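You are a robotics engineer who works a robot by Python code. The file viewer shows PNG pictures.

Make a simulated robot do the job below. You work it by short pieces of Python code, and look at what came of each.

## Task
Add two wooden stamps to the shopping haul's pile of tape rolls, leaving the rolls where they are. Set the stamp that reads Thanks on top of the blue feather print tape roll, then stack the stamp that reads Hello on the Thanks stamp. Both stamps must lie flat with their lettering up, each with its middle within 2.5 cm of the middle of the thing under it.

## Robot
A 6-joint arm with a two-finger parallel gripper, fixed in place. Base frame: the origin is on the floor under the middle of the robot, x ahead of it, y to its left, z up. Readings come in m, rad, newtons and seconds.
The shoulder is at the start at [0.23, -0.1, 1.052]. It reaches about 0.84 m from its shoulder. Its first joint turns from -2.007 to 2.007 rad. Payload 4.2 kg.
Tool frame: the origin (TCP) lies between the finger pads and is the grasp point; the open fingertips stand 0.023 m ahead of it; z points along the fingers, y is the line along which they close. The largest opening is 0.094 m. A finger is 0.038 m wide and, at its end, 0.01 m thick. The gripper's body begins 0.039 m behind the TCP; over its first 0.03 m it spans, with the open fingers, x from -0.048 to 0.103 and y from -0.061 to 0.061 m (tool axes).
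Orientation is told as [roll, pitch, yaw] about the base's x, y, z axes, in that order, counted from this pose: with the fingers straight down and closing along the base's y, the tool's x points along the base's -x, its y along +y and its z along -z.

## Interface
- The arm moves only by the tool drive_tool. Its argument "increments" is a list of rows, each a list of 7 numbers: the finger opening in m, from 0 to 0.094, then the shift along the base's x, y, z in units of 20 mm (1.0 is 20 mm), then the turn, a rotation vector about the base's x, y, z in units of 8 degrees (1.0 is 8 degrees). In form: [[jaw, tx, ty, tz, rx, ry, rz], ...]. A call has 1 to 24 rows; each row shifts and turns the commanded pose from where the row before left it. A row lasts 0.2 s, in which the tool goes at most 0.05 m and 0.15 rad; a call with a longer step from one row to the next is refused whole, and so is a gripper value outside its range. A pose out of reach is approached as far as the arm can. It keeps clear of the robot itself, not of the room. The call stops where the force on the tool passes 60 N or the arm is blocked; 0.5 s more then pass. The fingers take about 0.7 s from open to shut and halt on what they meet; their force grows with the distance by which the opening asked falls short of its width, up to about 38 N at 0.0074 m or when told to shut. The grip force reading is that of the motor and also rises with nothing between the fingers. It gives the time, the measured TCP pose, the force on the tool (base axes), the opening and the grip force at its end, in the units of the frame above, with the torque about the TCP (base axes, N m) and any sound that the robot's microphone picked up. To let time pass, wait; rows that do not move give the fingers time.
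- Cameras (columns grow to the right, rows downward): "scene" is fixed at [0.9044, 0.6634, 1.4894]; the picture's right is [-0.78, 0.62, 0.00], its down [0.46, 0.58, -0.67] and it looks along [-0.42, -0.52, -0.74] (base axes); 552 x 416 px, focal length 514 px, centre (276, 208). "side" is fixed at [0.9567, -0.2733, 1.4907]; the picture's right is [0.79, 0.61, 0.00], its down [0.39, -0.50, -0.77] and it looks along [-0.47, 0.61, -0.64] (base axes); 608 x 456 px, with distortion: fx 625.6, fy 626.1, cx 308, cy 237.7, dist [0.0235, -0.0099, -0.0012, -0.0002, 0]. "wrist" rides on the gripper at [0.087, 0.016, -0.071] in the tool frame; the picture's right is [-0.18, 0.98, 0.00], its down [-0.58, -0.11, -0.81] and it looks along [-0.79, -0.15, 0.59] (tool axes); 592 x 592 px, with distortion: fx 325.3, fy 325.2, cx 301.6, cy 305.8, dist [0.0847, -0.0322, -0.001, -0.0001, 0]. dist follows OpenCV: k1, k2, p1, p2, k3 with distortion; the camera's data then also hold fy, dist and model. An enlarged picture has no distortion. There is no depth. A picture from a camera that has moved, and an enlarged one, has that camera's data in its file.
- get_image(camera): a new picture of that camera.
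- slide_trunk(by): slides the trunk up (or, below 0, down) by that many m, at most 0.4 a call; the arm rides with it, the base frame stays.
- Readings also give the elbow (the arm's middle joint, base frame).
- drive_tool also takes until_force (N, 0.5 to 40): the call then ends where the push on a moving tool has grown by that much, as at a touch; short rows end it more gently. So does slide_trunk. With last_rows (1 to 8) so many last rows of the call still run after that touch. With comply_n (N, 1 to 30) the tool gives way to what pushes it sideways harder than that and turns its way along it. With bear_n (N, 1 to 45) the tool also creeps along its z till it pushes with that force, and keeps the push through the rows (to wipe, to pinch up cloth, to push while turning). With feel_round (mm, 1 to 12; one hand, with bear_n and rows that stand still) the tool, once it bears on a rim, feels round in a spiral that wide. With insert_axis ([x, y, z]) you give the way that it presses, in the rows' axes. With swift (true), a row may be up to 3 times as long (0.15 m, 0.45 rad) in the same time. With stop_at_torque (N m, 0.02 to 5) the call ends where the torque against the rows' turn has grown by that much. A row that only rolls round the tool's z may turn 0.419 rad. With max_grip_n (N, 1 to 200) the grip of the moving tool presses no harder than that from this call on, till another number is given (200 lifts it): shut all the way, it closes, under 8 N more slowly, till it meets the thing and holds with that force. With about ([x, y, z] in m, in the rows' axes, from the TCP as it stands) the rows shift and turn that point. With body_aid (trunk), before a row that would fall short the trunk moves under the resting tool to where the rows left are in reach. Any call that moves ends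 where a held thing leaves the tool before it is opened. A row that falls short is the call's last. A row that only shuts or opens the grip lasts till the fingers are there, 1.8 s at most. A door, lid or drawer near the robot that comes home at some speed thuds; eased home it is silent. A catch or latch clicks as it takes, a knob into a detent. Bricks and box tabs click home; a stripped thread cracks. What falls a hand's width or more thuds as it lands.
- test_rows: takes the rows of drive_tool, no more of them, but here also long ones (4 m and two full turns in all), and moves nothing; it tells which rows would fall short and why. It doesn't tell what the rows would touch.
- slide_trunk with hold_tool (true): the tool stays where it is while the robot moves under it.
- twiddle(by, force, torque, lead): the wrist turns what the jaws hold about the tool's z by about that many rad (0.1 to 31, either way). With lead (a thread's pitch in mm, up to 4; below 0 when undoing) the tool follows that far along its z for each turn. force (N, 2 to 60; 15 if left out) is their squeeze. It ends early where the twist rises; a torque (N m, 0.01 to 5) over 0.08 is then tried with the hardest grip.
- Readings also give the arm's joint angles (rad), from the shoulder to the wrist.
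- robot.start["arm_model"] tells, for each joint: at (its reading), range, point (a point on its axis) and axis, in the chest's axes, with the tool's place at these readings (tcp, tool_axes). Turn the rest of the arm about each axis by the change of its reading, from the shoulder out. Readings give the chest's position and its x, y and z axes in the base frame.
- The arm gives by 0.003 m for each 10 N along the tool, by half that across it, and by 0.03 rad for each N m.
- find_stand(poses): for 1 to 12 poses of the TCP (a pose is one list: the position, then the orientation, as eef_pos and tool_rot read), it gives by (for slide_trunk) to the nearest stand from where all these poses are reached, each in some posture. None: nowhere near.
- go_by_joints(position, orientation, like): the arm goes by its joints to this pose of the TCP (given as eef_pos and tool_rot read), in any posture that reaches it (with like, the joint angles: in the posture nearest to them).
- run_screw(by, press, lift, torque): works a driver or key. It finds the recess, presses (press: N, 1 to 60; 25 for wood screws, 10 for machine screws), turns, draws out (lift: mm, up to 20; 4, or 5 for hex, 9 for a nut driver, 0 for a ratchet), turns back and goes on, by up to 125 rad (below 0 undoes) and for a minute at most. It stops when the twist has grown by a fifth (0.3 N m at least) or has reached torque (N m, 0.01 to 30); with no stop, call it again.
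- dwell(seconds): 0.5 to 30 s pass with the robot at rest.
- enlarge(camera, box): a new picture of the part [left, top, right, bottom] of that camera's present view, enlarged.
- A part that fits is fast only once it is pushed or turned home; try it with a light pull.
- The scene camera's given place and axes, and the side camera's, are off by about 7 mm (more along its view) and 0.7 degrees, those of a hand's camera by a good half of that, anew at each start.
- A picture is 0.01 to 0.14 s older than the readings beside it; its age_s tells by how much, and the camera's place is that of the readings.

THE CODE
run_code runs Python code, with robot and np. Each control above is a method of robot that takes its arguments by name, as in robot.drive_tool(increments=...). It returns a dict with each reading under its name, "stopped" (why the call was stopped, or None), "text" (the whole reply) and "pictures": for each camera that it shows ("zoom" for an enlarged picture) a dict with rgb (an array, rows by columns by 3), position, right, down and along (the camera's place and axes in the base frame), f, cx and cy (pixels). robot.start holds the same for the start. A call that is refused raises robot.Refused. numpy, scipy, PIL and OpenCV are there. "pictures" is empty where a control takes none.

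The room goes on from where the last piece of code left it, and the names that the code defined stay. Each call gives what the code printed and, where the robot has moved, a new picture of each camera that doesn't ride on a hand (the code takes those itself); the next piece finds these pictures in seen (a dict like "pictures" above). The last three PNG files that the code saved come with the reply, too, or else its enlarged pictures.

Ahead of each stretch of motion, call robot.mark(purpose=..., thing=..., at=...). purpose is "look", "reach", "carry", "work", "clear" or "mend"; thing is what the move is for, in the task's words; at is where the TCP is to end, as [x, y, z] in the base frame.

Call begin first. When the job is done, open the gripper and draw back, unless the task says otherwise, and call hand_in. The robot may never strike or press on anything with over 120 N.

Request:
begin()

```text
The code runs in /workdir/runs/start0.
time_s: 0.0
eef_pos: [0.5864, -0.1415, 1.0729]
tool_rot: [0.0, 0.001, 0.0]
force: [0.2, -1.1, -0.1]
moment: [0.02, 0.02, -0.03]
width: 0.0939
grasp_force: 0.0
joint angles: [0.115, 0.131, 0.0, 2.039, 0.0, 0.972, -0.117]
elbow: [0.3123, -0.1115, 1.3963]
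trunk travel left (down, up): [-0.647, 0.343]
chest position: [0.2298, 0.0007, 1.0505]
chest axes: [[1.0, 0.0004, 0.0], [-0.0004, 1.0, 0.0001], [0.0, -0.0001, 1.0]]
at 0 s; pictures: scene, side
```

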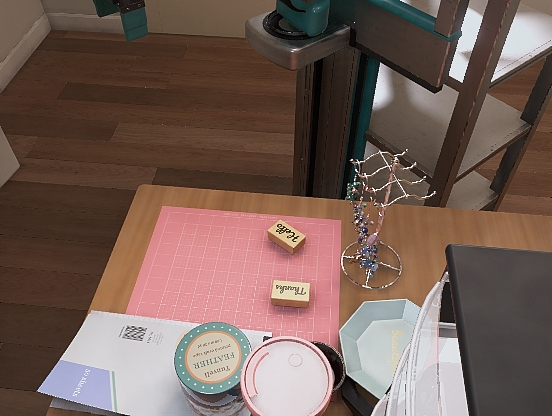

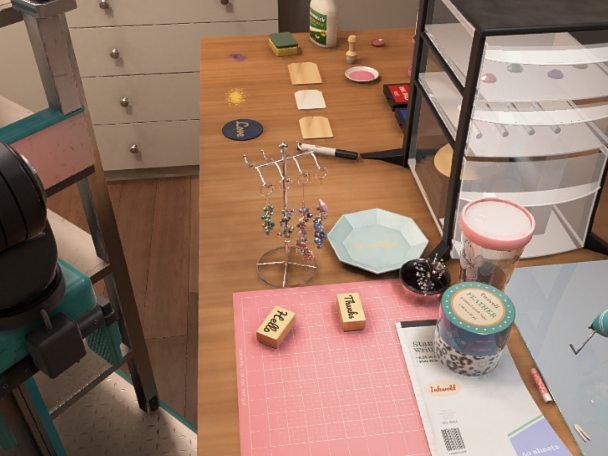

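```python
from PIL import Image
import cv2
S=robot.start
print(S.keys())
print(S['arm_model'])
for k,v in S['pictures'].items():
    print(k,{a:b for a,b in v.items() if a!='rgb'})
z1=robot.enlarge(camera='scene',box=[245,205,335,325])['pictures']['zoom']
z2=robot.enlarge(camera='side',box=[245,275,385,365])['pictures']['zoom']
w=robot.get_image(camera='wrist')['pictures']['wrist']
for n,z in (('z1',z1),('z2',z2),('w',w)):
    Image.fromarray(z['rgb']).save(n+'.png'); print(n,z['rgb'].shape,{a:b for a,b in z.items() if a!='rgb'})
```

```text
dict_keys(['stopped', 'text', 'time_s', 'eef_pos', 'tool_rot', 'force', 'moment', 'width', 'grasp_force', 'joint angles', 'elbow', 'trunk travel left (down, up)', 'chest position', 'chest axes', 'pictures', 'arm_model'])
{'at': [0.11554, 0.13142, 0.0, 2.0382, 0.0, 0.97197, -0.11606], 'range': [[-1.95477, 1.95477], [-0.31416, 2.70526], [0.0, 0.0], [0.03491, 2.56563], [-1.46608, 1.46608], [-2.00713, 2.00713], [-3.00197, 3.00197]], 'point': [[0.0, -0.0999, -0.0999], [-0.0001, -0.0999, 0.0001], [0.0136, -0.1015, 0.1041], [0.0814, -0.1094, 0.3421], [0.294, -0.134, 0.2402], [0.3564, -0.1413, 0.1974], [0.3564, -0.1413, 0.1274]], 'axis': [[0.0, -0.0001, -1.0], [0.1152, 0.9933, -0.0001], [0.0, 0.0, 0.0], [0.1152, 0.9933, -0.0001], [-0.5599, 0.0649, -0.826], [0.1153, 0.9933, -0.0001], [0.0, -0.0001, -1.0]], 'slides': [False, False, False, False, False, False, False], 'tcp': [0.3564, -0.1413, 0.0204], 'tool_axes': [[-1.0, -0.0006, 0.0], [-0.0006, 1.0, -0.0001], [0.0, -0.0001, -1.0]]}
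scene {'position': array([0.9044, 0.6634, 1.4894]), 'right': array([-0.7819,  0.6234,  0.    ]), 'down': array([ 0.4621,  0.5795, -0.6713]), 'along': array([-0.4185, -0.5249, -0.7412]), 'f': 513.5, 'cx': 276.0, 'cy': 208.0, 'age_s': 0.026}
wrist {'position': array([ 0.4999, -0.1261,  1.1428]), 'right': array([0.1827, 0.9832, 0.0015]), 'down': array([ 0.5828, -0.1095,  0.8052]), 'along': array([ 0.7918, -0.1462, -0.5931]), 'f': 325.3, 'cx': 301.6, 'cy': 305.8, 'fy': 325.2, 'dist': array([ 0.0847, -0.0322, -0.001 , -0.0001,  0.    ]), 'model': 'radial', 'age_s': 0.016}
side {'position': array([ 0.9567, -0.2733,  1.4907]), 'right': array([0.7888, 0.6147, 0.    ]), 'down': array([ 0.3926, -0.5039, -0.7694]), 'along': array([-0.4729,  0.6069, -0.6388]), 'f': 625.6, 'cx': 308.0, 'cy': 237.7, 'fy': 626.1, 'dist': array([ 0.0235, -0.0099, -0.0012, -0.0002,  0.    ]), 'model': 'radial', 'age_s': 0.025}
z1 (416, 552, 3) {'position': array([0.9044, 0.6634, 1.4894]), 'right': array([-0.7819,  0.6234,  0.    ]), 'down': array([ 0.4621,  0.5795, -0.6713]), 'along': array([-0.4185, -0.5249, -0.7412]), 'f': 1780.1, 'cx': 227.5, 'cy': 10.4, 'age_s': 0.026}
z2 (454, 608, 3) {'position': array([ 0.9567, -0.2733,  1.4907]), 'right': array([0.7888, 0.6147, 0.    ]), 'down': array([ 0.3926, -0.5039, -0.7694]), 'along': array([-0.4729,  0.6069, -0.6388]), 'f': 2718.5, 'cx': 273.5, 'cy': -130.2, 'age_s': 0.025}
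w (592, 592, 3) {'position': array([ 0.4999, -0.1261,  1.1428]), 'right': array([0.1827, 0.9832, 0.0015]), 'down': array([ 0.5828, -0.1095,  0.8052]), 'along': array([ 0.7918, -0.1462, -0.5931]), 'f': 325.3, 'cx': 301.6, 'cy': 305.8, 'fy': 325.2, 'dist': array([ 0.0847, -0.0322, -0.001 , -0.0001,  0.    ]), 'model': 'radial', 'age_s': 0.016}
at 0 s; pictures: z1.png, z2.png, w.png
```

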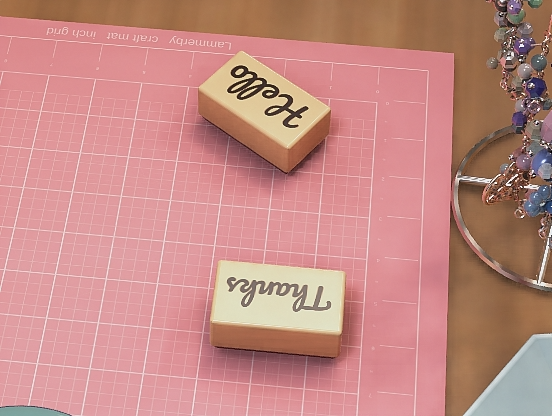

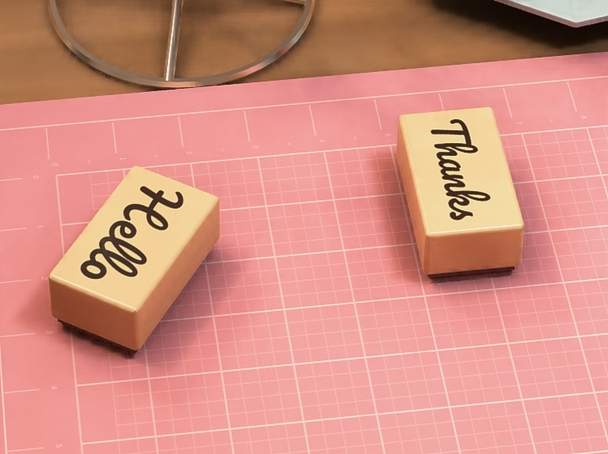

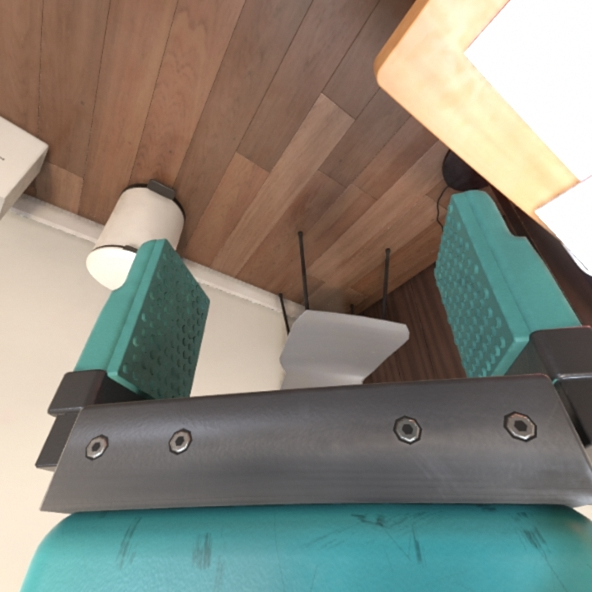

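```python
z3=robot.enlarge(camera='scene',box=[160,300,345,416])['pictures']['zoom']
z4=robot.enlarge(camera='side',box=[400,260,560,390])['pictures']['zoom']
z5=robot.enlarge(camera='side',box=[340,170,608,390])['pictures']['zoom']
for n,z in (('z3',z3),('z4',z4),('z5',z5)):
    Image.fromarray(z['rgb']).save(n+'.png'); print(n,z['rgb'].shape,{a:b for a,b in z.items() if a!='rgb'})
```

```text
z3 (416, 552, 3) {'position': array([0.9044, 0.6634, 1.4894]), 'right': array([-0.7819,  0.6234,  0.    ]), 'down': array([ 0.4621,  0.5795, -0.6713]), 'along': array([-0.4185, -0.5249, -0.7412]), 'f': 1532.2, 'cx': 346.1, 'cy': -204.6, 'age_s': 0.026}
z4 (454, 608, 3) {'position': array([ 0.9567, -0.2733,  1.4907]), 'right': array([0.7888, 0.6147, 0.    ]), 'down': array([ 0.3926, -0.5039, -0.7694]), 'along': array([-0.4729,  0.6069, -0.6388]), 'f': 2189.6, 'cx': -296.6, 'cy': -78.0, 'age_s': 0.025}
z5 (454, 608, 3) {'position': array([ 0.9567, -0.2733,  1.4907]), 'right': array([0.7888, 0.6147, 0.    ]), 'down': array([ 0.3926, -0.5039, -0.7694]), 'along': array([-0.4729,  0.6069, -0.6388]), 'f': 1293.8, 'cx': -38.1, 'cy': 139.7, 'age_s': 0.025}
at 0 s; pictures: z3.png, z4.png, z5.png
```

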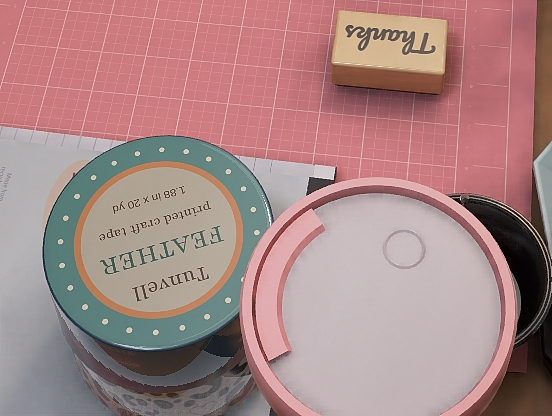

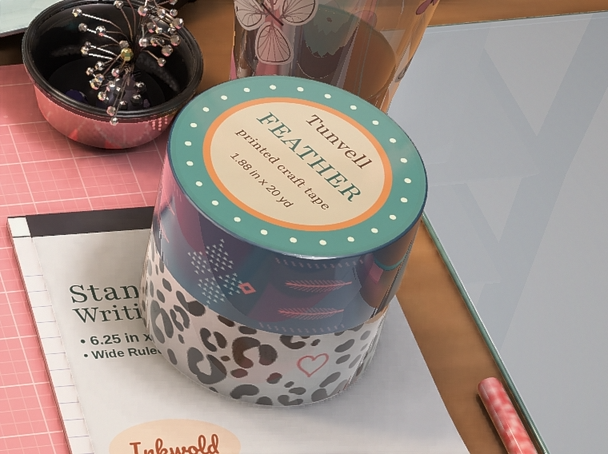

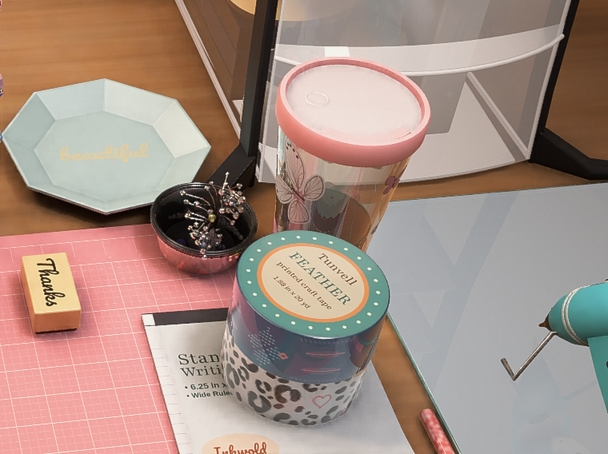

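```python
np.set_printoptions(precision=4,suppress=True)
def ray(c,u,v):
    if c.get('dist') is not None:
        K=np.array([[c['f'],0,c['cx']],[0,c.get('fy',c['f']),c['cy']],[0,0,1]])
        x,y=cv2.undistortPoints(np.array([[[u,v]]],float),K,np.array(c['dist']))[0,0]
    else:
        x,y=(u-c['cx'])/c['f'],(v-c['cy'])/c['f']
    d=np.array(c['along'])+x*np.array(c['right'])+y*np.array(c['down'])
    return np.array(c['position']),d/np.linalg.norm(d)
def tri(*obs):
    A=np.zeros((3,3));b=np.zeros(3);R=[]
    for c,u,v in obs:
        p,d=ray(c,u,v);M=np.eye(3)-np.outer(d,d);A+=M;b+=M@p;R.append((p,M))
    X=np.linalg.solve(A,b)
    return X,[round(float(np.linalg.norm(M@(X-p))),4) for p,M in R]
def onz(c,u,v,z):
    p,d=ray(c,u,v);return p+d*(z-p[2])/d[2]
def proj(c,X):
    q=np.array(X)-c['position'];x=q@c['right']/(q@c['along']);y=q@c['down']/(q@c['along'])
    if c.get('dist') is not None:
        k1,k2,p1,p2,k3=c['dist'];r=x*x+y*y;s=1+k1*r+k2*r*r
        x,y=x*s+2*p1*x*y+p2*(r+2*x*x),y*s+p1*(r+2*y*y)+2*p2*x*y
    return np.array([c['cx']+c['f']*x,c['cy']+c.get('fy',c['f'])*y])
# Thanks top corners: T-top, T-bottom, s-bottom, s-top
Th=[((342,334),(491,107)),((345,270),(399,115)),((218,260),(426,235)),((210,322),(524,227))]
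He=[((330,107),(219,198)),((288,148),(135,166)),((198,88),(49,276)),((241,52),(136,311))]
print('Thanks')
for a,b in Th: print(tri((z1,*a),(z2,*b)))
print('Hello')
He=[((288,148),(219,198)),((330,107),(135,166)),((241,52),(49,276)),((198,88),(136,311))]
for a,b in He: print(tri((z1,*a),(z2,*b)))
print('roll',tri((z3,159,240),(z4,297,164)))
print('tumbler',tri((z3,404,248),(z5,317,98)))
print('mat corner',tri((S['pictures']['scene'],341,220),(S['pictures']['side'],233,293)))
```

```text
Thanks
(array([0.5802, 0.3474, 0.7732]), [0.0046, 0.0046])
(array([0.5562, 0.3219, 0.7743]), [0.0045, 0.0045])
(array([0.5995, 0.2792, 0.7742]), [0.0052, 0.0052])
(array([0.6243, 0.3042, 0.7739]), [0.0049, 0.0049])
Hello
(array([0.53  , 0.248 , 0.7742]), [0.0047, 0.0047])
(array([0.4961, 0.2412, 0.7747]), [0.0046, 0.0046])
(array([0.5073, 0.1824, 0.7741]), [0.0054, 0.0054])
(array([0.5414, 0.1886, 0.7748]), [0.0049, 0.0049])
roll (array([0.7697, 0.3651, 0.8462]), [0.0048, 0.0048])
tumbler (array([0.7108, 0.4622, 0.9191]), [0.0042, 0.0042])
mat corner (array([0.403 , 0.2383, 0.7485]), [0.0046, 0.0046])
at 0 s; pictures: none, as the robot has not moved
```

```python
sc,sd=S['pictures']['scene'],S['pictures']['side']
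def circ(P):
    P=np.array(P)[:,:2];A=np.c_[2*P,np.ones(len(P))];s=np.linalg.lstsq(A,(P**2).sum(1),rcond=None)[0]
    return s[:2],np.sqrt(s[2]+s[0]**2+s[1]**2)
print('tumb side',circ([onz(z5,u,v,0.923) for u,v in [(279,92),(345,56),(430,110),(365,143),(300,125),(405,72)]]))
print('tumb scene',circ([onz(z3,u,v,0.923) for u,v in [(241,305),(375,177),(518,310),(290,210),(470,210),(270,400)]]))
print('roll side',circ([onz(z4,u,v,0.846) for u,v in [(167,150),(280,75),(427,180),(315,258),(200,215),(390,115)]]))
print('roll scene',circ([onz(z3,u,v,0.846) for u,v in [(43,250),(170,136),(272,215),(150,350),(80,175),(70,320)]]))
print('stand base',tri((sc,371,265),(sd,287,268)))
print('stand top',tri((sc,390,160),(sd,284,146)))
for a,b in [((435,193),(325,146)),((351,162),(246,156)),((435,193),(246,156)),((351,162),(325,146)),((407,151),(246,156))]:
    print(tri((sc,*a),(sd,*b)))
z6=robot.enlarge(camera='scene',box=[320,135,460,300])['pictures']['zoom']
z7=robot.enlarge(camera='side',box=[220,130,350,300])['pictures']['zoom']
for n,z in (('z6',z6),('z7',z7)):
    Image.fromarray(z['rgb']).save(n+'.png')
r=np.radians
print(robot.find_stand(poses=[[0.59,0.313,0.775,0,0,r(135.5)],[0.59,0.313,0.9,0,0,r(135.5)],[0.77,0.365,0.873,0,0,r(110)],[0.77,0.365,0.98,0,0,r(110)],[0.519,0.215,0.775,0,0,r(101)]])['text'])
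```

```text
tumb side (array([0.7284, 0.4753]), np.float64(0.05256928736218619))
tumb scene (array([0.739 , 0.4765]), np.float64(0.05363766061461227))
roll side (array([0.7638, 0.3666]), np.float64(0.0519880291240392))
roll scene (array([0.774 , 0.3654]), np.float64(0.051340663519725216))
stand base (array([0.4309, 0.3463, 0.7431]), [0.0044, 0.0044])
stand top (array([0.4363, 0.3407, 0.996 ]), [0.0045, 0.0045])
(array([0.4419, 0.4196, 0.9762]), [0.0124, 0.0124])
(array([0.4356, 0.2828, 0.9824]), [0.0319, 0.0319])
(array([0.3347, 0.3743, 0.9083]), [0.0196, 0.0196])
(array([0.5146, 0.3349, 1.0304]), [0.0022, 0.0022])
(array([0.3724, 0.3227, 0.9639]), [0.0032, 0.0032])
by: None
at 0 s; pictures: scene, side, z6.png, z7.png
```

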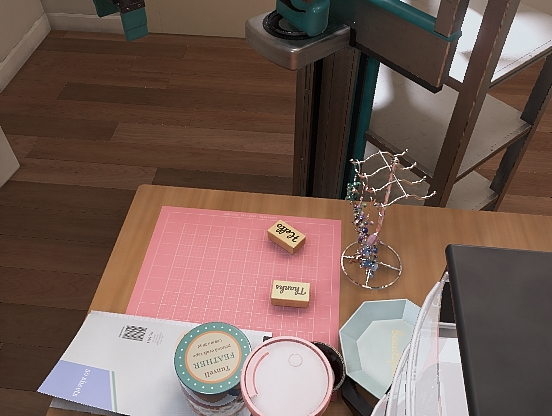

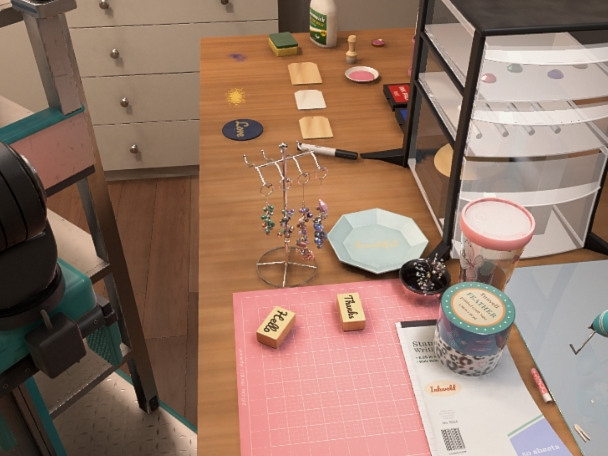

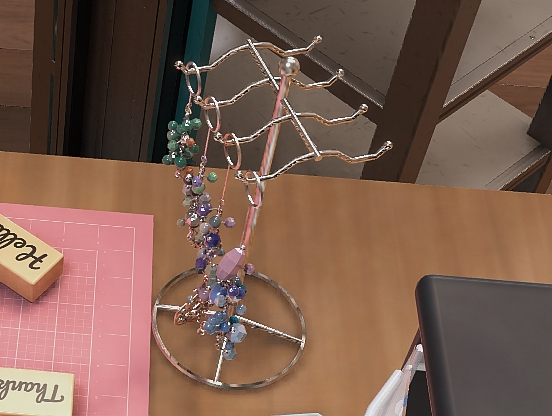

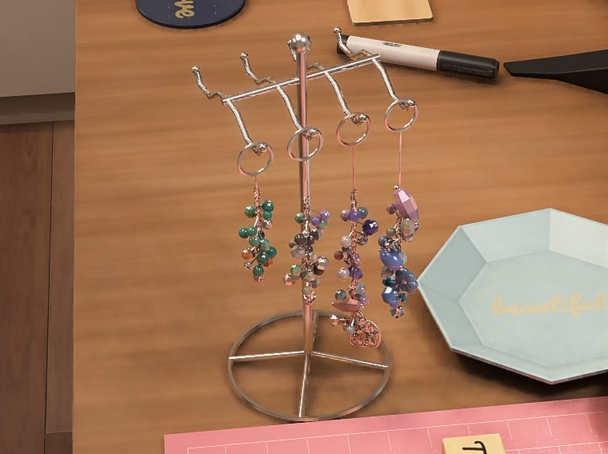

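```python
from scipy.spatial.transform import Rotation as Ro, Slerp
from scipy.optimize import least_squares
R0=np.diag([-1.,1,-1])
def ROT(yaw,lean): return Ro.from_euler('xyz',[0,-r(lean),r(yaw)])
AM=S['arm_model'];CH=np.array(S['chest position'])
def fk(q,ch=CH):
    p=np.array(AM['tcp']);R=np.array(AM['tool_axes']).T;pts=[np.array(x) for x in AM['point']]
    for i in range(6,-1,-1):
        if i==2: continue
        M=Ro.from_rotvec(np.array(AM['axis'][i])*(q[i]-AM['at'][i])).as_matrix();o=np.array(AM['point'][i])
        p=o+M@(p-o);R=M@R
        for j in range(i+1,7): pts[j]=o+M@(pts[j]-o)
    return p+ch,R,[x+ch for x in pts]
def ik(p,rot,q0):
    idx=[0,1,3,4,5,6]
    def full(x): q=np.zeros(7);q[idx]=x;return q
    def f(x):
        P,R,_=fk(full(x));return np.r_[P-p,0.3*Ro.from_matrix(R@(rot.as_matrix()@R0).T).as_rotvec()]
    rg=np.array(AM['range'])[idx]
    s=least_squares(f,np.clip(np.array(q0)[idx],rg[:,0]+1e-3,rg[:,1]-1e-3),bounds=(rg[:,0],rg[:,1]));return full(s.x),np.linalg.norm(s.fun)
for nm,p,y,l in [('Th',[0.59,0.313,0.78],135.5,25),('He',[0.519,0.215,0.78],101,25)]+[('pl',[0.769,0.365,z],y,l) for z in (0.878,0.94) for y in (41,55,65) for l in (22,25,28)]:
    q,e=ik(np.array(p),ROT(y,l),[-0.7,0.9,0,1.2,0,1,r(y)-0.7]);print(nm,p,y,l,q,round(e,4))
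print('charms')
for a,b in [((183,145),(258,238)),((232,262),(405,205)),((179,65),(259,149)),((241,176),(409,104))]: print(tri((z6,*a),(z7,*b)))
for z in (0.915,0.92,0.925,0.93):
    print(z,circ([onz(z5,u,v,z) for u,v in [(279,92),(345,56),(430,110),(365,143),(300,125),(405,72)]]),circ([onz(z3,u,v,z) for u,v in [(241,305),(375,177),(518,310),(290,210),(470,210),(270,400)]]))
print(robot.find_stand(poses=[[0.59,0.313,0.78,0,-r(25),r(135.5)],[0.769,0.365,0.878,0,-r(25),r(55)],[0.769,0.365,0.94,0,-r(25),r(55)],[0.519,0.215,0.78,0,-r(25),r(101)]])['text'])
```

```text
Th [0.59, 0.313, 0.78] 135.5 25 [-0.7877  1.7178  0.      0.0349  1.4661  2.0071  3.002 ] 0.0873
He [0.519, 0.215, 0.78] 101 25 [-0.5944  0.9168  0.      2.0581 -0.3996 -0.0129 -1.137 ] 0.0
pl [0.769, 0.365, 0.878] 41 22 [-0.71    1.2557  0.      0.6984 -0.0031  0.8035 -0.0029] 0.0
pl [0.769, 0.365, 0.878] 41 25 [-0.7099  1.2157  0.      0.7965 -0.0032  0.693  -0.003 ] 0.0
pl [0.769, 0.365, 0.878] 41 28 [-0.7098  1.1843  0.      0.8782 -0.0034  0.5903 -0.0031] 0.0
pl [0.769, 0.365, 0.878] 55 22 [-0.6666  1.2753  0.      0.6575 -0.1618  0.8331 -0.1527] 0.0
pl [0.769, 0.365, 0.878] 55 25 [-0.6623  1.2338  0.      0.759  -0.1661  0.7225 -0.1607] 0.0
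pl [0.769, 0.365, 0.878] 55 28 [-0.6577  1.202   0.      0.8419 -0.1728  0.6208 -0.1674] 0.0
pl [0.769, 0.365, 0.878] 65 22 [-0.6355  1.3206  0.      0.5628 -0.2912  0.8963 -0.2378] 0.0
pl [0.769, 0.365, 0.878] 65 25 [-0.629   1.2727  0.      0.6782 -0.2925  0.7816 -0.2557] 0.0
pl [0.769, 0.365, 0.878] 65 28 [-0.6217  1.2386  0.      0.7659 -0.3009  0.6805 -0.2684] 0.0
pl [0.769, 0.365, 0.94] 41 22 [-0.7099  1.1731  0.      0.67   -0.0036  0.9145 -0.0023] 0.0
pl [0.769, 0.365, 0.94] 41 25 [-0.7098  1.1278  0.      0.7767 -0.0036  0.8007 -0.0025] 0.0
pl [0.769, 0.365, 0.94] 41 28 [-0.7097  1.0922  0.      0.8645 -0.0036  0.6961 -0.0027] 0.0
pl [0.769, 0.365, 0.94] 55 22 [-0.6636  1.1966  0.      0.6219 -0.1882  0.9459 -0.1225] 0.0
pl [0.769, 0.365, 0.94] 55 25 [-0.6599  1.1483  0.      0.7352 -0.1863  0.8303 -0.135 ] 0.0
pl [0.769, 0.365, 0.94] 55 28 [-0.6557  1.1116  0.      0.8256 -0.1892  0.7259 -0.1439] 0.0
pl [0.769, 0.365, 0.94] 65 22 [-0.6284  1.2584  0.      0.4939 -0.3552  1.0213 -0.1682] 0.0
pl [0.769, 0.365, 0.94] 65 25 [-0.6242  1.1942  0.      0.6413 -0.335   0.8918 -0.2048] 0.0
pl [0.769, 0.365, 0.94] 65 28 [-0.618   1.1529  0.      0.742  -0.334   0.7851 -0.2241] 0.0
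charms
(array([0.4432, 0.2898, 0.8925]), [0.0047, 0.0047])
(array([0.4851, 0.3746, 0.8864]), [0.0037, 0.0037])
(array([0.4522, 0.2839, 0.9624]), [0.0042, 0.0042])
(array([0.4892, 0.3707, 0.962 ]), [0.0037, 0.0037])
0.915 (array([0.7252, 0.4859]), np.float64(0.053310091129840635)) (array([0.7367, 0.4738]), np.float64(0.05439525469108828))
0.92 (array([0.7272, 0.4793]), np.float64(0.05284708877506403)) (array([0.7381, 0.4755]), np.float64(0.053921758393285925))
0.925 (array([0.7292, 0.4727]), np.float64(0.0523840864202763)) (array([0.7396, 0.4771]), np.float64(0.0534482620954866))
0.93 (array([0.7312, 0.4661]), np.float64(0.05192108406549213)) (array([0.741 , 0.4788]), np.float64(0.052974765797683586))
by: None
at 0 s; pictures: scene, side
```

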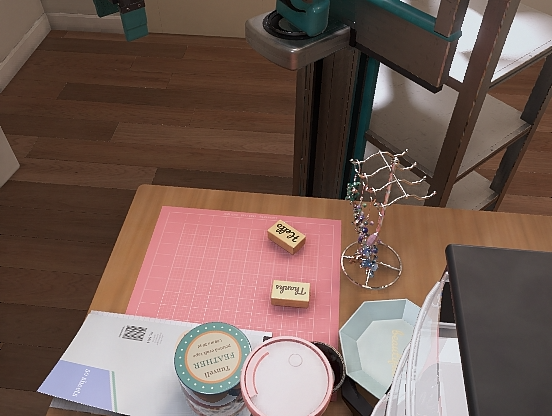

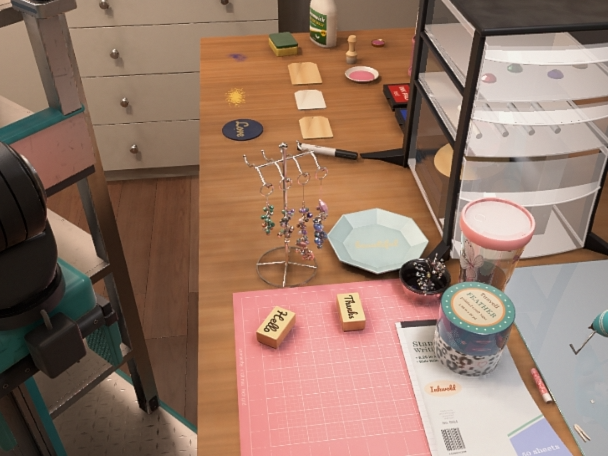

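```python
for nm,ps in [('start',S['eef_pos']+S['tool_rot'] if isinstance(S['eef_pos'],list) else list(S['eef_pos'])+list(S['tool_rot'])),('Th0',[0.59,0.313,0.78,0,0,r(135.5)]),('Th',[0.59,0.313,0.78,0,-r(25),r(135.5)]),('pl',[0.769,0.365,0.878,0,-r(25),r(55)]),('plh',[0.769,0.365,0.94,0,-r(25),r(55)]),('He',[0.519,0.215,0.78,0,-r(25),r(101)])]:
    print(nm,robot.find_stand(poses=[[float(x) for x in ps]])['text'])
for dz in (0,-0.1,-0.15,-0.2,-0.25):
    print('trunk',dz)
    for nm,p,y,l in [('Th',[0.59,0.313,0.78],135.5,25),('He',[0.519,0.215,0.78],101,25),('pl',[0.769,0.365,0.878],50,25),('plh',[0.769,0.365,0.94],50,25)]:
        q,e=ik(np.array(p)-[0,0,dz],ROT(y,l),[-0.7,0.9,0,1.2,0,1,0.7-r(y)]);print('  ',nm,q,round(e,4))
```

```text
start by: 0.0
Th0 by: -0.1
Th by: -0.1
pl by: None
plh by: None
He by: 0.0
trunk 0
   Th [-0.6434  1.1643  0.      1.3225 -0.551   0.6463 -1.3824] 0.0
   He [-0.5944  0.9168  0.      2.0581 -0.3996 -0.0129 -1.137 ] 0.0
   pl [-0.6792  1.2232  0.      0.781  -0.107   0.7053 -0.1061] 0.0
   plh [-0.6777  1.1362  0.      0.7597 -0.1195  0.813  -0.09  ] 0.0
trunk -0.1
   Th [-0.6351  0.9644  0.      1.3749 -0.6223  0.7727 -1.2816] 0.0
   He [-0.593   0.6424  0.      2.1162 -0.4073  0.1867 -1.0532] 0.0
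   pl [-0.6761  1.1007  0.      0.7099 -0.1329  0.8977 -0.0743] 0.0
   plh [-0.6702  1.0922  0.      0.5282 -0.1834  1.0857 -0.0213] 0.0
trunk -0.15
   Th [-0.6279  0.8849  0.      1.3563 -0.6869  0.8534 -1.2002] 0.0
   He [-0.5904  0.5174  0.      2.1086 -0.4214  0.3091 -1.0003] 0.0
   pl [-0.672   1.0858  0.      0.5798 -0.1676  1.0412 -0.0372] 0.0
   plh [-0.6594  1.1322  0.      0.2893 -0.2888  1.2686  0.0837] 0.0066
trunk -0.2
   Th [-0.6176  0.8248  0.      1.3013 -0.7871  0.9428 -1.0831] 0.0
   He [-0.586   0.4063  0.      2.0763 -0.4463  0.4407 -0.9393] 0.0
   pl [-0.6587  1.1506  0.      0.2863 -0.2884  1.2586  0.0814] 0.0035
   plh [-0.6654  1.0601  0.      0.2959 -0.2733  1.3098  0.0793] 0.0214
trunk -0.25
   Th [-0.6023  0.7964  0.      1.1894 -0.9581  1.0389 -0.8953] 0.0
   He [-0.579   0.3132  0.      2.0195 -0.486   0.577  -0.8675] 0.0
   pl [-0.6635  1.0766  0.      0.2954 -0.2798  1.2998  0.0827] 0.0176
   plh [-0.6774  0.9978  0.      0.2874 -0.2236  1.3541  0.0457] 0.0384
at 0 s; pictures: scene, side
```

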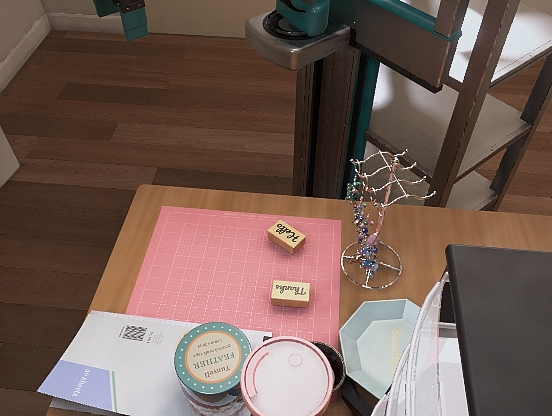

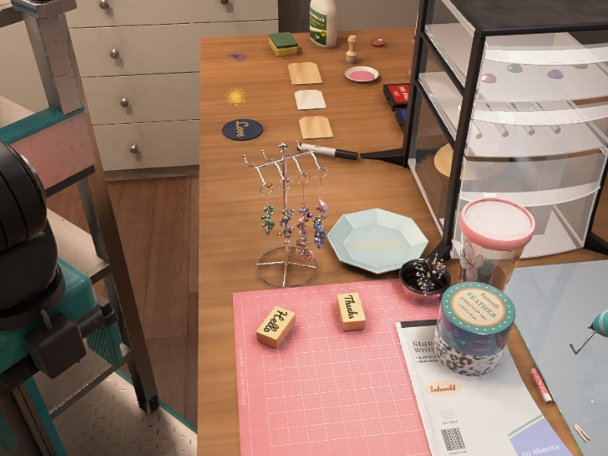

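```python
def rows_between(poses,jaw):
    out=[]
    for i,((p0,R0_),(p1,R1)) in enumerate(zip(poses[:-1],poses[1:])):
        j=jaw[i] if hasattr(jaw,'__len__') else jaw
        out.append([float(j),*map(float,(np.array(p1)-p0)/0.02),*map(float,np.degrees((R1*R0_.inv()).as_rotvec())/8)])
    return out
def pose(res): return np.array(res['eef_pos']),Ro.from_euler('xyz',res['tool_rot'])
cur=pose(S)
A=np.array
for y,l in [(41,22),(41,25),(55,25),(41,30),(41,35)]:
    print(y,l,robot.test_rows(increments=rows_between([cur,(A([0.769,0.365,0.94]),ROT(y,l)),(A([0.769,0.365,0.878]),ROT(y,l))],0.07))['text'], robot.find_stand(poses=[[0.769,0.365,0.878,0,-r(l),r(y)]])['text'])
print(robot.test_rows(increments=rows_between([cur,(A([0.61,0.29,0.86]),ROT(135.5,25)),(A([0.59,0.313,0.78]),ROT(135.5,25))],0.07))['text'])
```

```text
41 22 every row is in reach by: None
41 25 every row is in reach by: None
55 25 every row is in reach by: None
41 30 every row is in reach by: 0.0
41 35 every row is in reach by: 0.0
every row is in reach
at 0 s; pictures: scene, side
```

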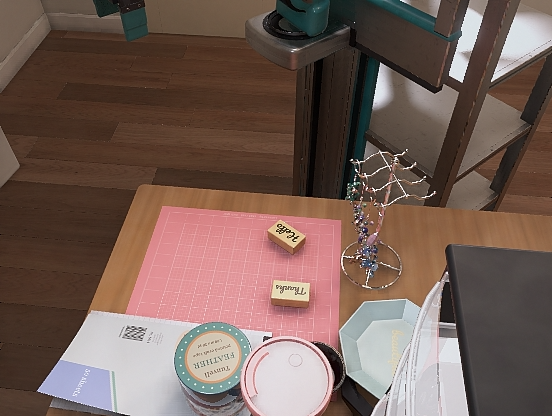

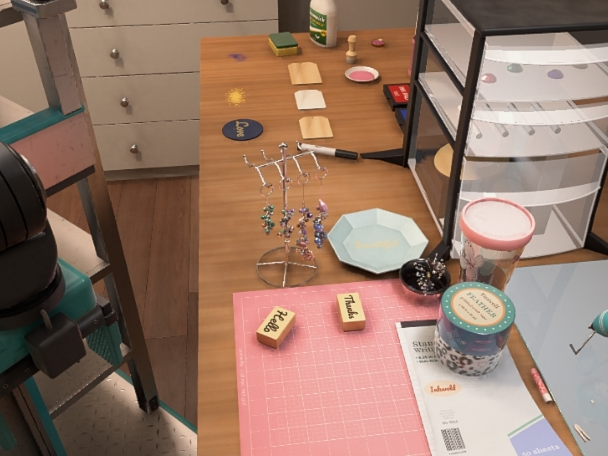

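```python
LEAN=25
def fwd(y): return A([np.cos(r(y)),np.sin(r(y)),0])
def toolz(R): return R.apply([0,0,-1])
def ease(n,a=0.25):
    t=(np.arange(n)+0.5)/n;v=np.minimum(1,np.minimum(t,1-t)/a);return np.r_[0,np.cumsum(v)/v.sum()]
def bez(P,s):
    P=[A(p,float) for p in P]
    while len(P)>1: P=[(1-s)*a+s*b for a,b in zip(P[:-1],P[1:])]
    return P[0]
def path(cur,ctrl,R1,n,rs=(0,1),a=0.25):
    e0=cur[1].as_euler('xyz');e1=R1.as_euler('xyz')
    out=[]
    for s in ease(n,a):
        k=np.clip((s-rs[0])/(rs[1]-rs[0]),0,1)
        out.append((bez([cur[0]]+list(ctrl),s),Ro.from_euler('xyz',e0+(e1-e0)*k)))
    return out
def chk(rows):
    a=A(rows);print('max step',np.linalg.norm(a[:,1:4],axis=1).max()*0.02,'max turn',r(np.linalg.norm(a[:,4:],axis=1).max()*8),robot.test_rows(increments=rows)['text'])
def save(n,c): Image.fromarray(c['rgb']).save(n+'.png')
Rg=ROT(135.5,LEAN);g=A([0.590,0.313,0.781])-0.004*fwd(135.5)
pre=g-0.085*toolz(Rg)
rows=rows_between(path(cur,[[0.63,0.17,1.02],pre],Rg,22,a=0.2),np.linspace(0.094,0.066,22));chk(rows)
robot.mark(purpose='reach',thing='stamp that reads Thanks',at=[float(x) for x in g])
res=robot.drive_tool(increments=rows);print(res['text'])
w1=robot.get_image(camera='wrist')['pictures']['wrist'];save('w1',w1)
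print(proj(w1,[0.590,0.313,0.774]))
```

```text
max step 0.03353553318508301 max turn 0.13636362004827166 every row is in reach
time_s: 5.0
eef_pos: [0.6201, 0.2842, 0.8575]
tool_rot: [0.001, -0.437, 2.361]
force: [0.3, 0.0, -0.3]
moment: [-0.02, -0.03, -0.06]
width: 0.0652
grasp_force: 0.1
joint angles: [-0.564, 1.025, 0.0, 1.335, -0.625, 0.785, -1.349]
elbow: [0.4975, 0.0713, 1.2025]
joints allow a turn about the tool's z of: [4.363, -1.571]
trunk travel left (down, up): [-0.647, 0.343]
chest position: [0.2298, 0.0007, 1.0505]
chest axes: [[1.0, 0.0, -0.0001], [0.0, 1.0, 0.0], [0.0001, 0.0, 1.0]]
[301.4637 154.9919]
at 5 s; pictures: scene, side, w1.png
```

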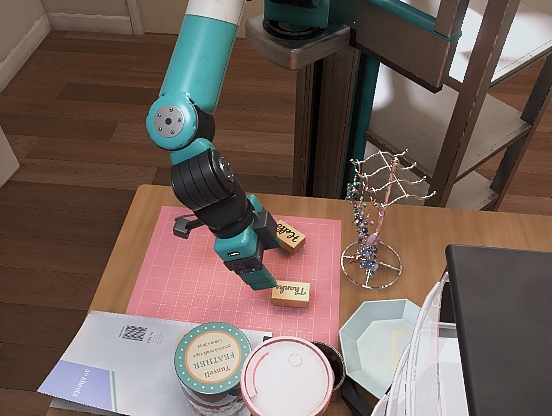

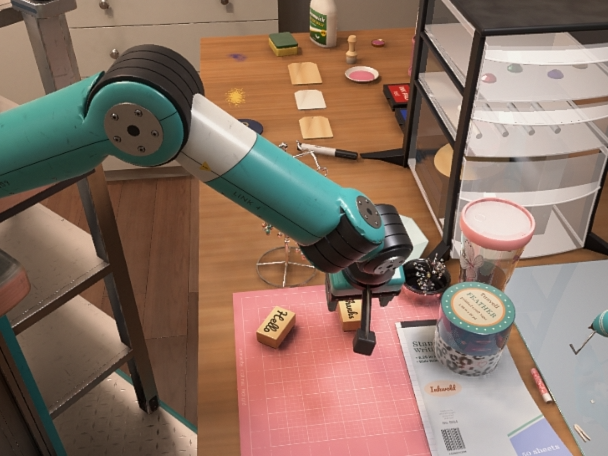

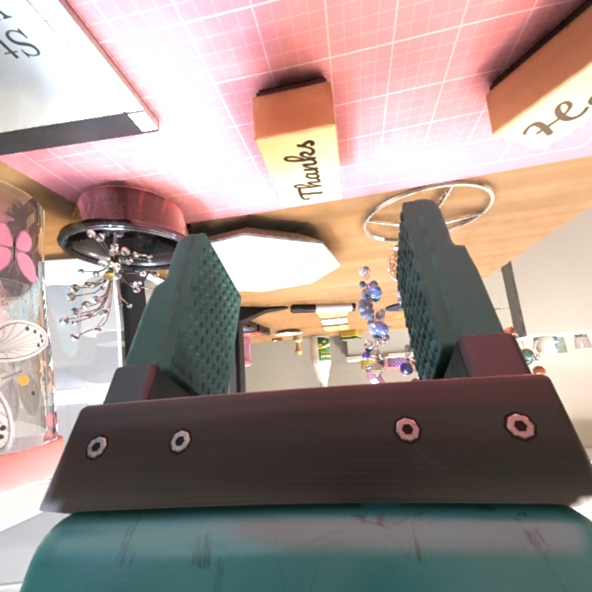

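```python
zw=robot.enlarge(camera='wrist',box=[220,65,380,225])['pictures']['zoom'];save('zw',zw)
zw2=robot.enlarge(camera='wrist',box=[422,0,592,170])['pictures']['zoom'];save('zw2',zw2)
zs=robot.enlarge(camera='scene',box=[165,185,325,315])['pictures']['zoom'];save('zs',zs)
for X in [[0.5802,0.3474,0.7732],[0.5562,0.3219,0.7743],[0.5995,0.2792,0.7742],[0.6243,0.3042,0.7739]]: print(proj(zw,X))
print({a:b for a,b in zw.items() if a!='rgb'})
```

```text
[228.8797 456.8129]
[439.241  424.9619]
[406.9968 130.6818]
[108.0278 188.9059]
{'position': array([0.6849, 0.1955, 0.8833]), 'right': array([-0.8102, -0.5807,  0.0798]), 'down': array([-0.0528,  0.2079,  0.9767]), 'along': array([-0.5838,  0.7871, -0.1991]), 'f': 1216.0, 'cx': 301.9, 'cy': 879.5, 'age_s': 0.016}
at 5 s; pictures: zw.png, zw2.png, zs.png
```

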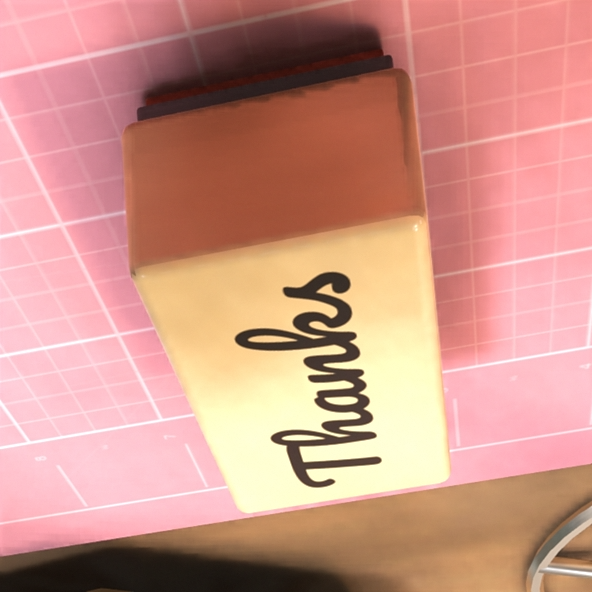

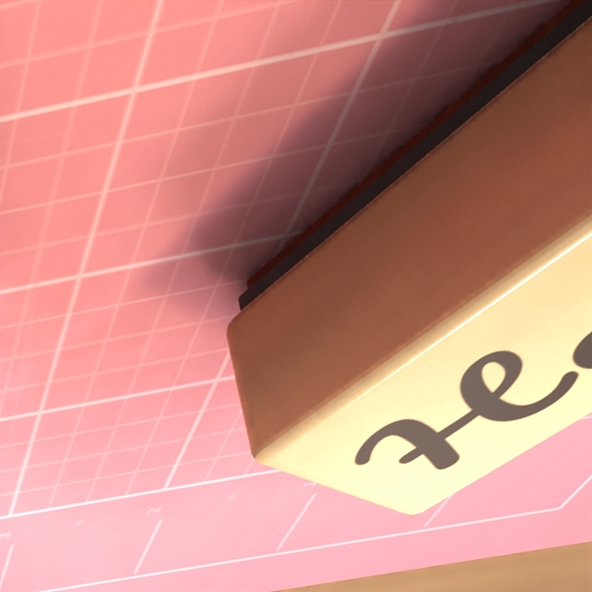

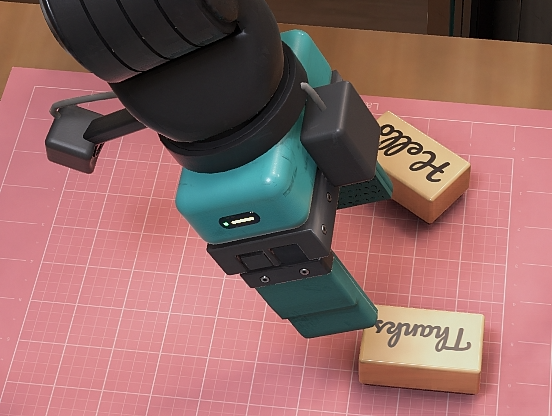

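```python
cur=pose(res);res1=res
def T(res,p): 
    P,R=pose(res);return P+R.as_matrix()@R0@A(p)
zl=robot.enlarge(camera='wrist',box=[150,215,260,325])['pictures']['zoom']
zr=robot.enlarge(camera='wrist',box=[370,185,480,295])['pictures']['zoom']
zf=robot.enlarge(camera='scene',box=[215,230,307,299])['pictures']['zoom']
def draw(n,c,pts):
    im=c['rgb'].copy()
    for X in pts:
        u=proj(c,X)
        if np.all(np.abs(u)<5000): cv2.circle(im,(int(round(u[0])),int(round(u[1]))),3,(255,0,0),1)
    Image.fromarray(im).save(n+'.png')
h=res['width']/2
tips=[(sx*0.019,sy*(h+t),0.023) for sy in (-1,1) for sx in (1,-1) for t in (0,0.01)]
for n,c in (('zl',zl),('zr',zr),('zf',zf)):
    draw(n,c,[T(res,p) for p in tips]);print(n,[(np.round(p,4).tolist(),proj(c,T(res,p)).round().tolist()) for p in tips])
```

```text
zl [([0.019, -0.0326, 0.023], [256.0, 42.0]), ([0.019, -0.0426, 0.023], [115.0, 64.0]), ([-0.019, -0.0326, 0.023], [455.0, 400.0]), ([-0.019, -0.0426, 0.023], [341.0, 414.0]), ([0.019, 0.0326, 0.023], [1266.0, -117.0]), ([0.019, 0.0426, 0.023], [1438.0, -144.0]), ([-0.019, 0.0326, 0.023], [1257.0, 301.0]), ([-0.019, 0.0426, 0.023], [1390.0, 285.0])]
zr [([0.019, -0.0326, 0.023], [-923.0, 201.0]), ([0.019, -0.0426, 0.023], [-1064.0, 223.0]), ([-0.019, -0.0326, 0.023], [-722.0, 560.0]), ([-0.019, -0.0426, 0.023], [-837.0, 574.0]), ([0.019, 0.0326, 0.023], [94.0, 41.0]), ([0.019, 0.0426, 0.023], [266.0, 14.0]), ([-0.019, 0.0326, 0.023], [84.0, 461.0]), ([-0.019, 0.0426, 0.023], [218.0, 445.0])]
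zf [([0.019, -0.0326, 0.023], [268.0, 323.0]), ([0.019, -0.0426, 0.023], [263.0, 356.0]), ([-0.019, -0.0326, 0.023], [403.0, 299.0]), ([-0.019, -0.0426, 0.023], [399.0, 333.0]), ([0.019, 0.0326, 0.023], [299.0, 121.0]), ([0.019, 0.0426, 0.023], [303.0, 92.0]), ([-0.019, 0.0326, 0.023], [427.0, 95.0]), ([-0.019, 0.0426, 0.023], [431.0, 65.0])]
at 5 s; pictures: zl.png, zr.png, zf.png
```

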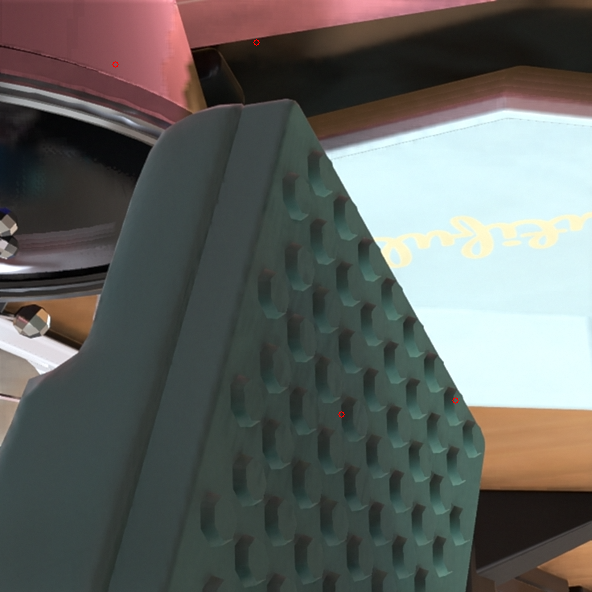

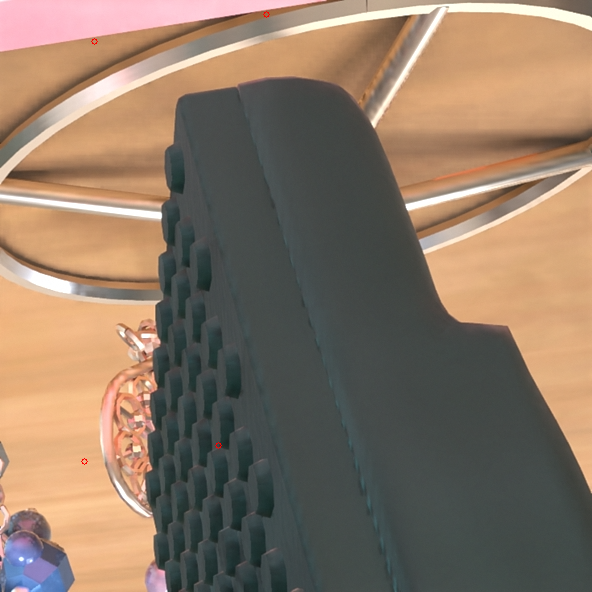

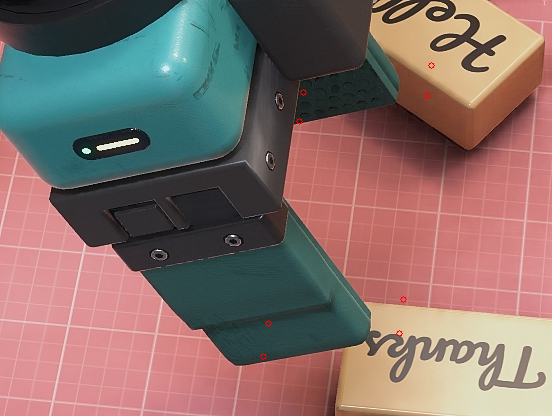

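```python
def corr(c,kind,x,res=None):
    i={'scene':0,'side':6,'wrist':12}[kind];t=x[i:i+3];w=x[i+3:i+6]
    B=np.c_[c['right'],c['down'],c['along']]
    B2=B@Ro.from_rotvec(w).as_matrix()
    d=dict(c);d['position']=A(c['position'])+B@t;d['right'],d['down'],d['along']=B2.T;return d
known=[(zl,'wrist',T(res1,(0.0185,-h-0.001,0.023)),(293,98),8),(zl,'wrist',T(res1,(-0.0185,-h-0.001,0.023)),(486,438),8),
(zr,'wrist',T(res1,(0.0185,h+0.001,0.023)),(177,96),8),(zr,'wrist',T(res1,(-0.0185,h+0.001,0.023)),(152,495),14),
(zf,'scene',T(res1,(-0.0185,h+0.001,0.023)),(397,101),4),(zf,'scene',T(res1,(-0.0185,-h-0.001,0.023)),(371,312),4),
(zf,'scene',T(res1,(-0.019,-h-0.01,0.023)),(368,344),4),(zf,'scene',T(res1,(0.019,-h-0.01,0.023)),(234,368),4)]
pts={}
for i,((a,b),c) in enumerate(zip(Th,[(240,515),(451,482),(424,212),(133,274)])): pts['T%d'%i]=[(z1,'scene',a,1.5),(z2,'side',b,1.5),(zw,'wrist',c,4)]
for i,((a,b),c) in enumerate(zip(He,[(253,459),(418,517),None,None])): pts['H%d'%i]=[(z1,'scene',a,1.5),(z2,'side',b,1.5)]+([(zw2,'wrist',c,4)] if c else [])
pts['roll']=[(z3,'scene',(159,238),2),(z4,'side',(297,163),2)]
pts['tumb']=[(z3,'scene',(404,248),1.5),(z5,'side',(317,98),1.5)]
pts['ball']=[(z6,'scene',(289,65),1.5),(z7,'side',(300,43),1.5)]
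pts['mat']=[(z1,'scene',(454,53),1.5),(z7,'side',(164,435),1.5)]
def BA():
    names=list(pts);X0=[tri(*[(c,*uv) for c,k,uv,s in pts[n]])[0] for n in names]
    sig=np.r_[[.004,.004,.007],[r(.45)]*3,[.004,.004,.007],[r(.45)]*3,[.0025,.0025,.004],[r(.3)]*3]
    def f(x):
        o=[x[:18]/sig];P=dict(zip(names,x[18:].reshape(-1,3)))
        for c,k,X,uv,s in known:o.append((proj(corr(c,k,x),X)-uv)/s)
        for n in names:
            for c,k,uv,s in pts[n]:o.append((proj(corr(c,k,x),P[n])-uv)/s)
        zs_=A([P[n][2] for n in names if n[0] in 'TH' and len(n)==2]);o.append((zs_-zs_.mean())/0.0005)
        return np.concatenate(o)
    s=least_squares(f,np.r_[np.zeros(18),np.ravel(X0)],x_scale=0.01)
    sd_=np.sqrt(np.diag(np.linalg.inv(s.jac.T@s.jac)))[18:].reshape(-1,3)
    P=dict(zip(names,s.x[18:].reshape(-1,3)))
    print('cost',2*s.cost,len(s.fun)-len(s.x));print(s.x[:18].reshape(3,6))
    for n,e in zip(names,sd_):print(n,P[n],e)
    return s.x[:18],P
X,P=BA()
def box(P,k):
    c=np.mean([P[k+str(i)] for i in range(4)],0);d=(P[k+'0']+P[k+'1']-P[k+'2']-P[k+'3'])/2;wd=(P[k+'0']+P[k+'3']-P[k+'2']-P[k+'1'])/2
    return c,np.degrees(np.arctan2(d[1],d[0])),np.linalg.norm(d),np.linalg.norm(wd)
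print(box(P,'T'),box(P,'H'))
```

```text
cost 11.863281880492226 48
[[ 0.0027  0.0004 -0.0007  0.0041  0.0062  0.0016]
 [ 0.0014 -0.0003 -0.0014  0.0028  0.004  -0.0017]
 [-0.0032 -0.0032  0.0014  0.0017 -0.003  -0.0012]]
T0 [0.5792 0.3527 0.7775] [0.0007 0.0008 0.0007]
T1 [0.5547 0.3274 0.7777] [0.0008 0.0007 0.0007]
T2 [0.5979 0.2844 0.7775] [0.0006 0.0006 0.0007]
T3 [0.6227 0.3094 0.7776] [0.0006 0.0007 0.0007]
H0 [0.5282 0.2536 0.7775] [0.0009 0.0007 0.0007]
H1 [0.4941 0.2468 0.7777] [0.0011 0.0007 0.0008]
H2 [0.5051 0.1879 0.7774] [0.0011 0.0009 0.0008]
H3 [0.5392 0.1941 0.7776] [0.001  0.0009 0.0008]
roll [0.7683 0.3691 0.8508] [0.0011 0.0012 0.0014]
tumb [0.7105 0.4668 0.9235] [0.0011 0.0012 0.0015]
ball [0.4294 0.3512 0.9962] [0.0015 0.0015 0.0015]
mat [0.4001 0.2448 0.7511] [0.0017 0.0012 0.0016]
(array([0.5886, 0.3185, 0.7776]), np.float64(135.12086801739977), np.float64(0.06117849318308146), np.float64(0.03521183760297738)) (array([0.5166, 0.2206, 0.7776]), np.float64(100.48321240621203), np.float64(0.06017559670530996), np.float64(0.03473769502802264))
at 5 s; pictures: none, as the robot has not moved
```

```python
cT,yT,_,_=box(P,'T')
Rg=ROT(yT,LEAN);g=A([cT[0],cT[1],0.785])-0.004*fwd(yT)
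rows=rows_between(path(cur,[g+[0.004,-0.004,0.035],g],Rg,8,a=0.4),0.066);chk(rows)
robot.mark(purpose='reach',thing='stamp that reads Thanks',at=[float(x) for x in g])
res=robot.drive_tool(increments=rows);print(res['text'])
if res['stopped'] is None and np.linalg.norm(res['force'])<4:
    res=robot.drive_tool(increments=[[0.0,0,0,0,0,0,0]],max_grip_n=22);print(res['text'])
resg=res
w2=robot.get_image(camera='wrist')['pictures']['wrist'];save('w2',w2)
zs=robot.enlarge(camera='scene',box=[235,245,335,320])['pictures']['zoom'];save('zs',zs)
```

```text
max step 0.018277594113971847 max turn 0.000689003716008822 every row is in reach
time_s: 6.8
eef_pos: [0.5902, 0.3162, 0.7858]
tool_rot: [0.002, -0.438, 2.357]
force: [-0.1, 0.3, 0.3]
moment: [0.0, 0.02, 0.01]
width: 0.0652
grasp_force: 0.1
joint angles: [-0.648, 1.161, 0.0, 1.311, -0.559, 0.656, -1.363]
elbow: [0.4939, 0.1, 1.1572]
joints allow a turn about the tool's z of: [4.363, -1.571]
trunk travel left (down, up): [-0.647, 0.343]
chest position: [0.2297, 0.0007, 1.0505]
chest axes: [[1.0, 0.0, 0.0], [0.0, 1.0, 0.0], [0.0, 0.0, 1.0]]
time_s: 8.6
eef_pos: [0.5911, 0.3161, 0.7853]
tool_rot: [0.002, -0.438, 2.357]
force: [0.4, 0.1, 0.6]
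mean force: [0.03, -0.15, -0.05]
moment: [-0.04, 0.01, -0.02]
width: 0.0355
grasp_force: 22.3
joint angles: [-0.648, 1.162, 0.0, 1.309, -0.56, 0.656, -1.363]
elbow: [0.4965, 0.1027, 1.1551]
joints allow a turn about the tool's z of: [4.363, -1.571]
trunk travel left (down, up): [-0.647, 0.343]
chest position: [0.2297, 0.0007, 1.0505]
chest axes: [[1.0, 0.0, 0.0], [0.0, 1.0, 0.0], [0.0, 0.0, 1.0]]
at 9 s; pictures: scene, side, w2.png, zs.png
```

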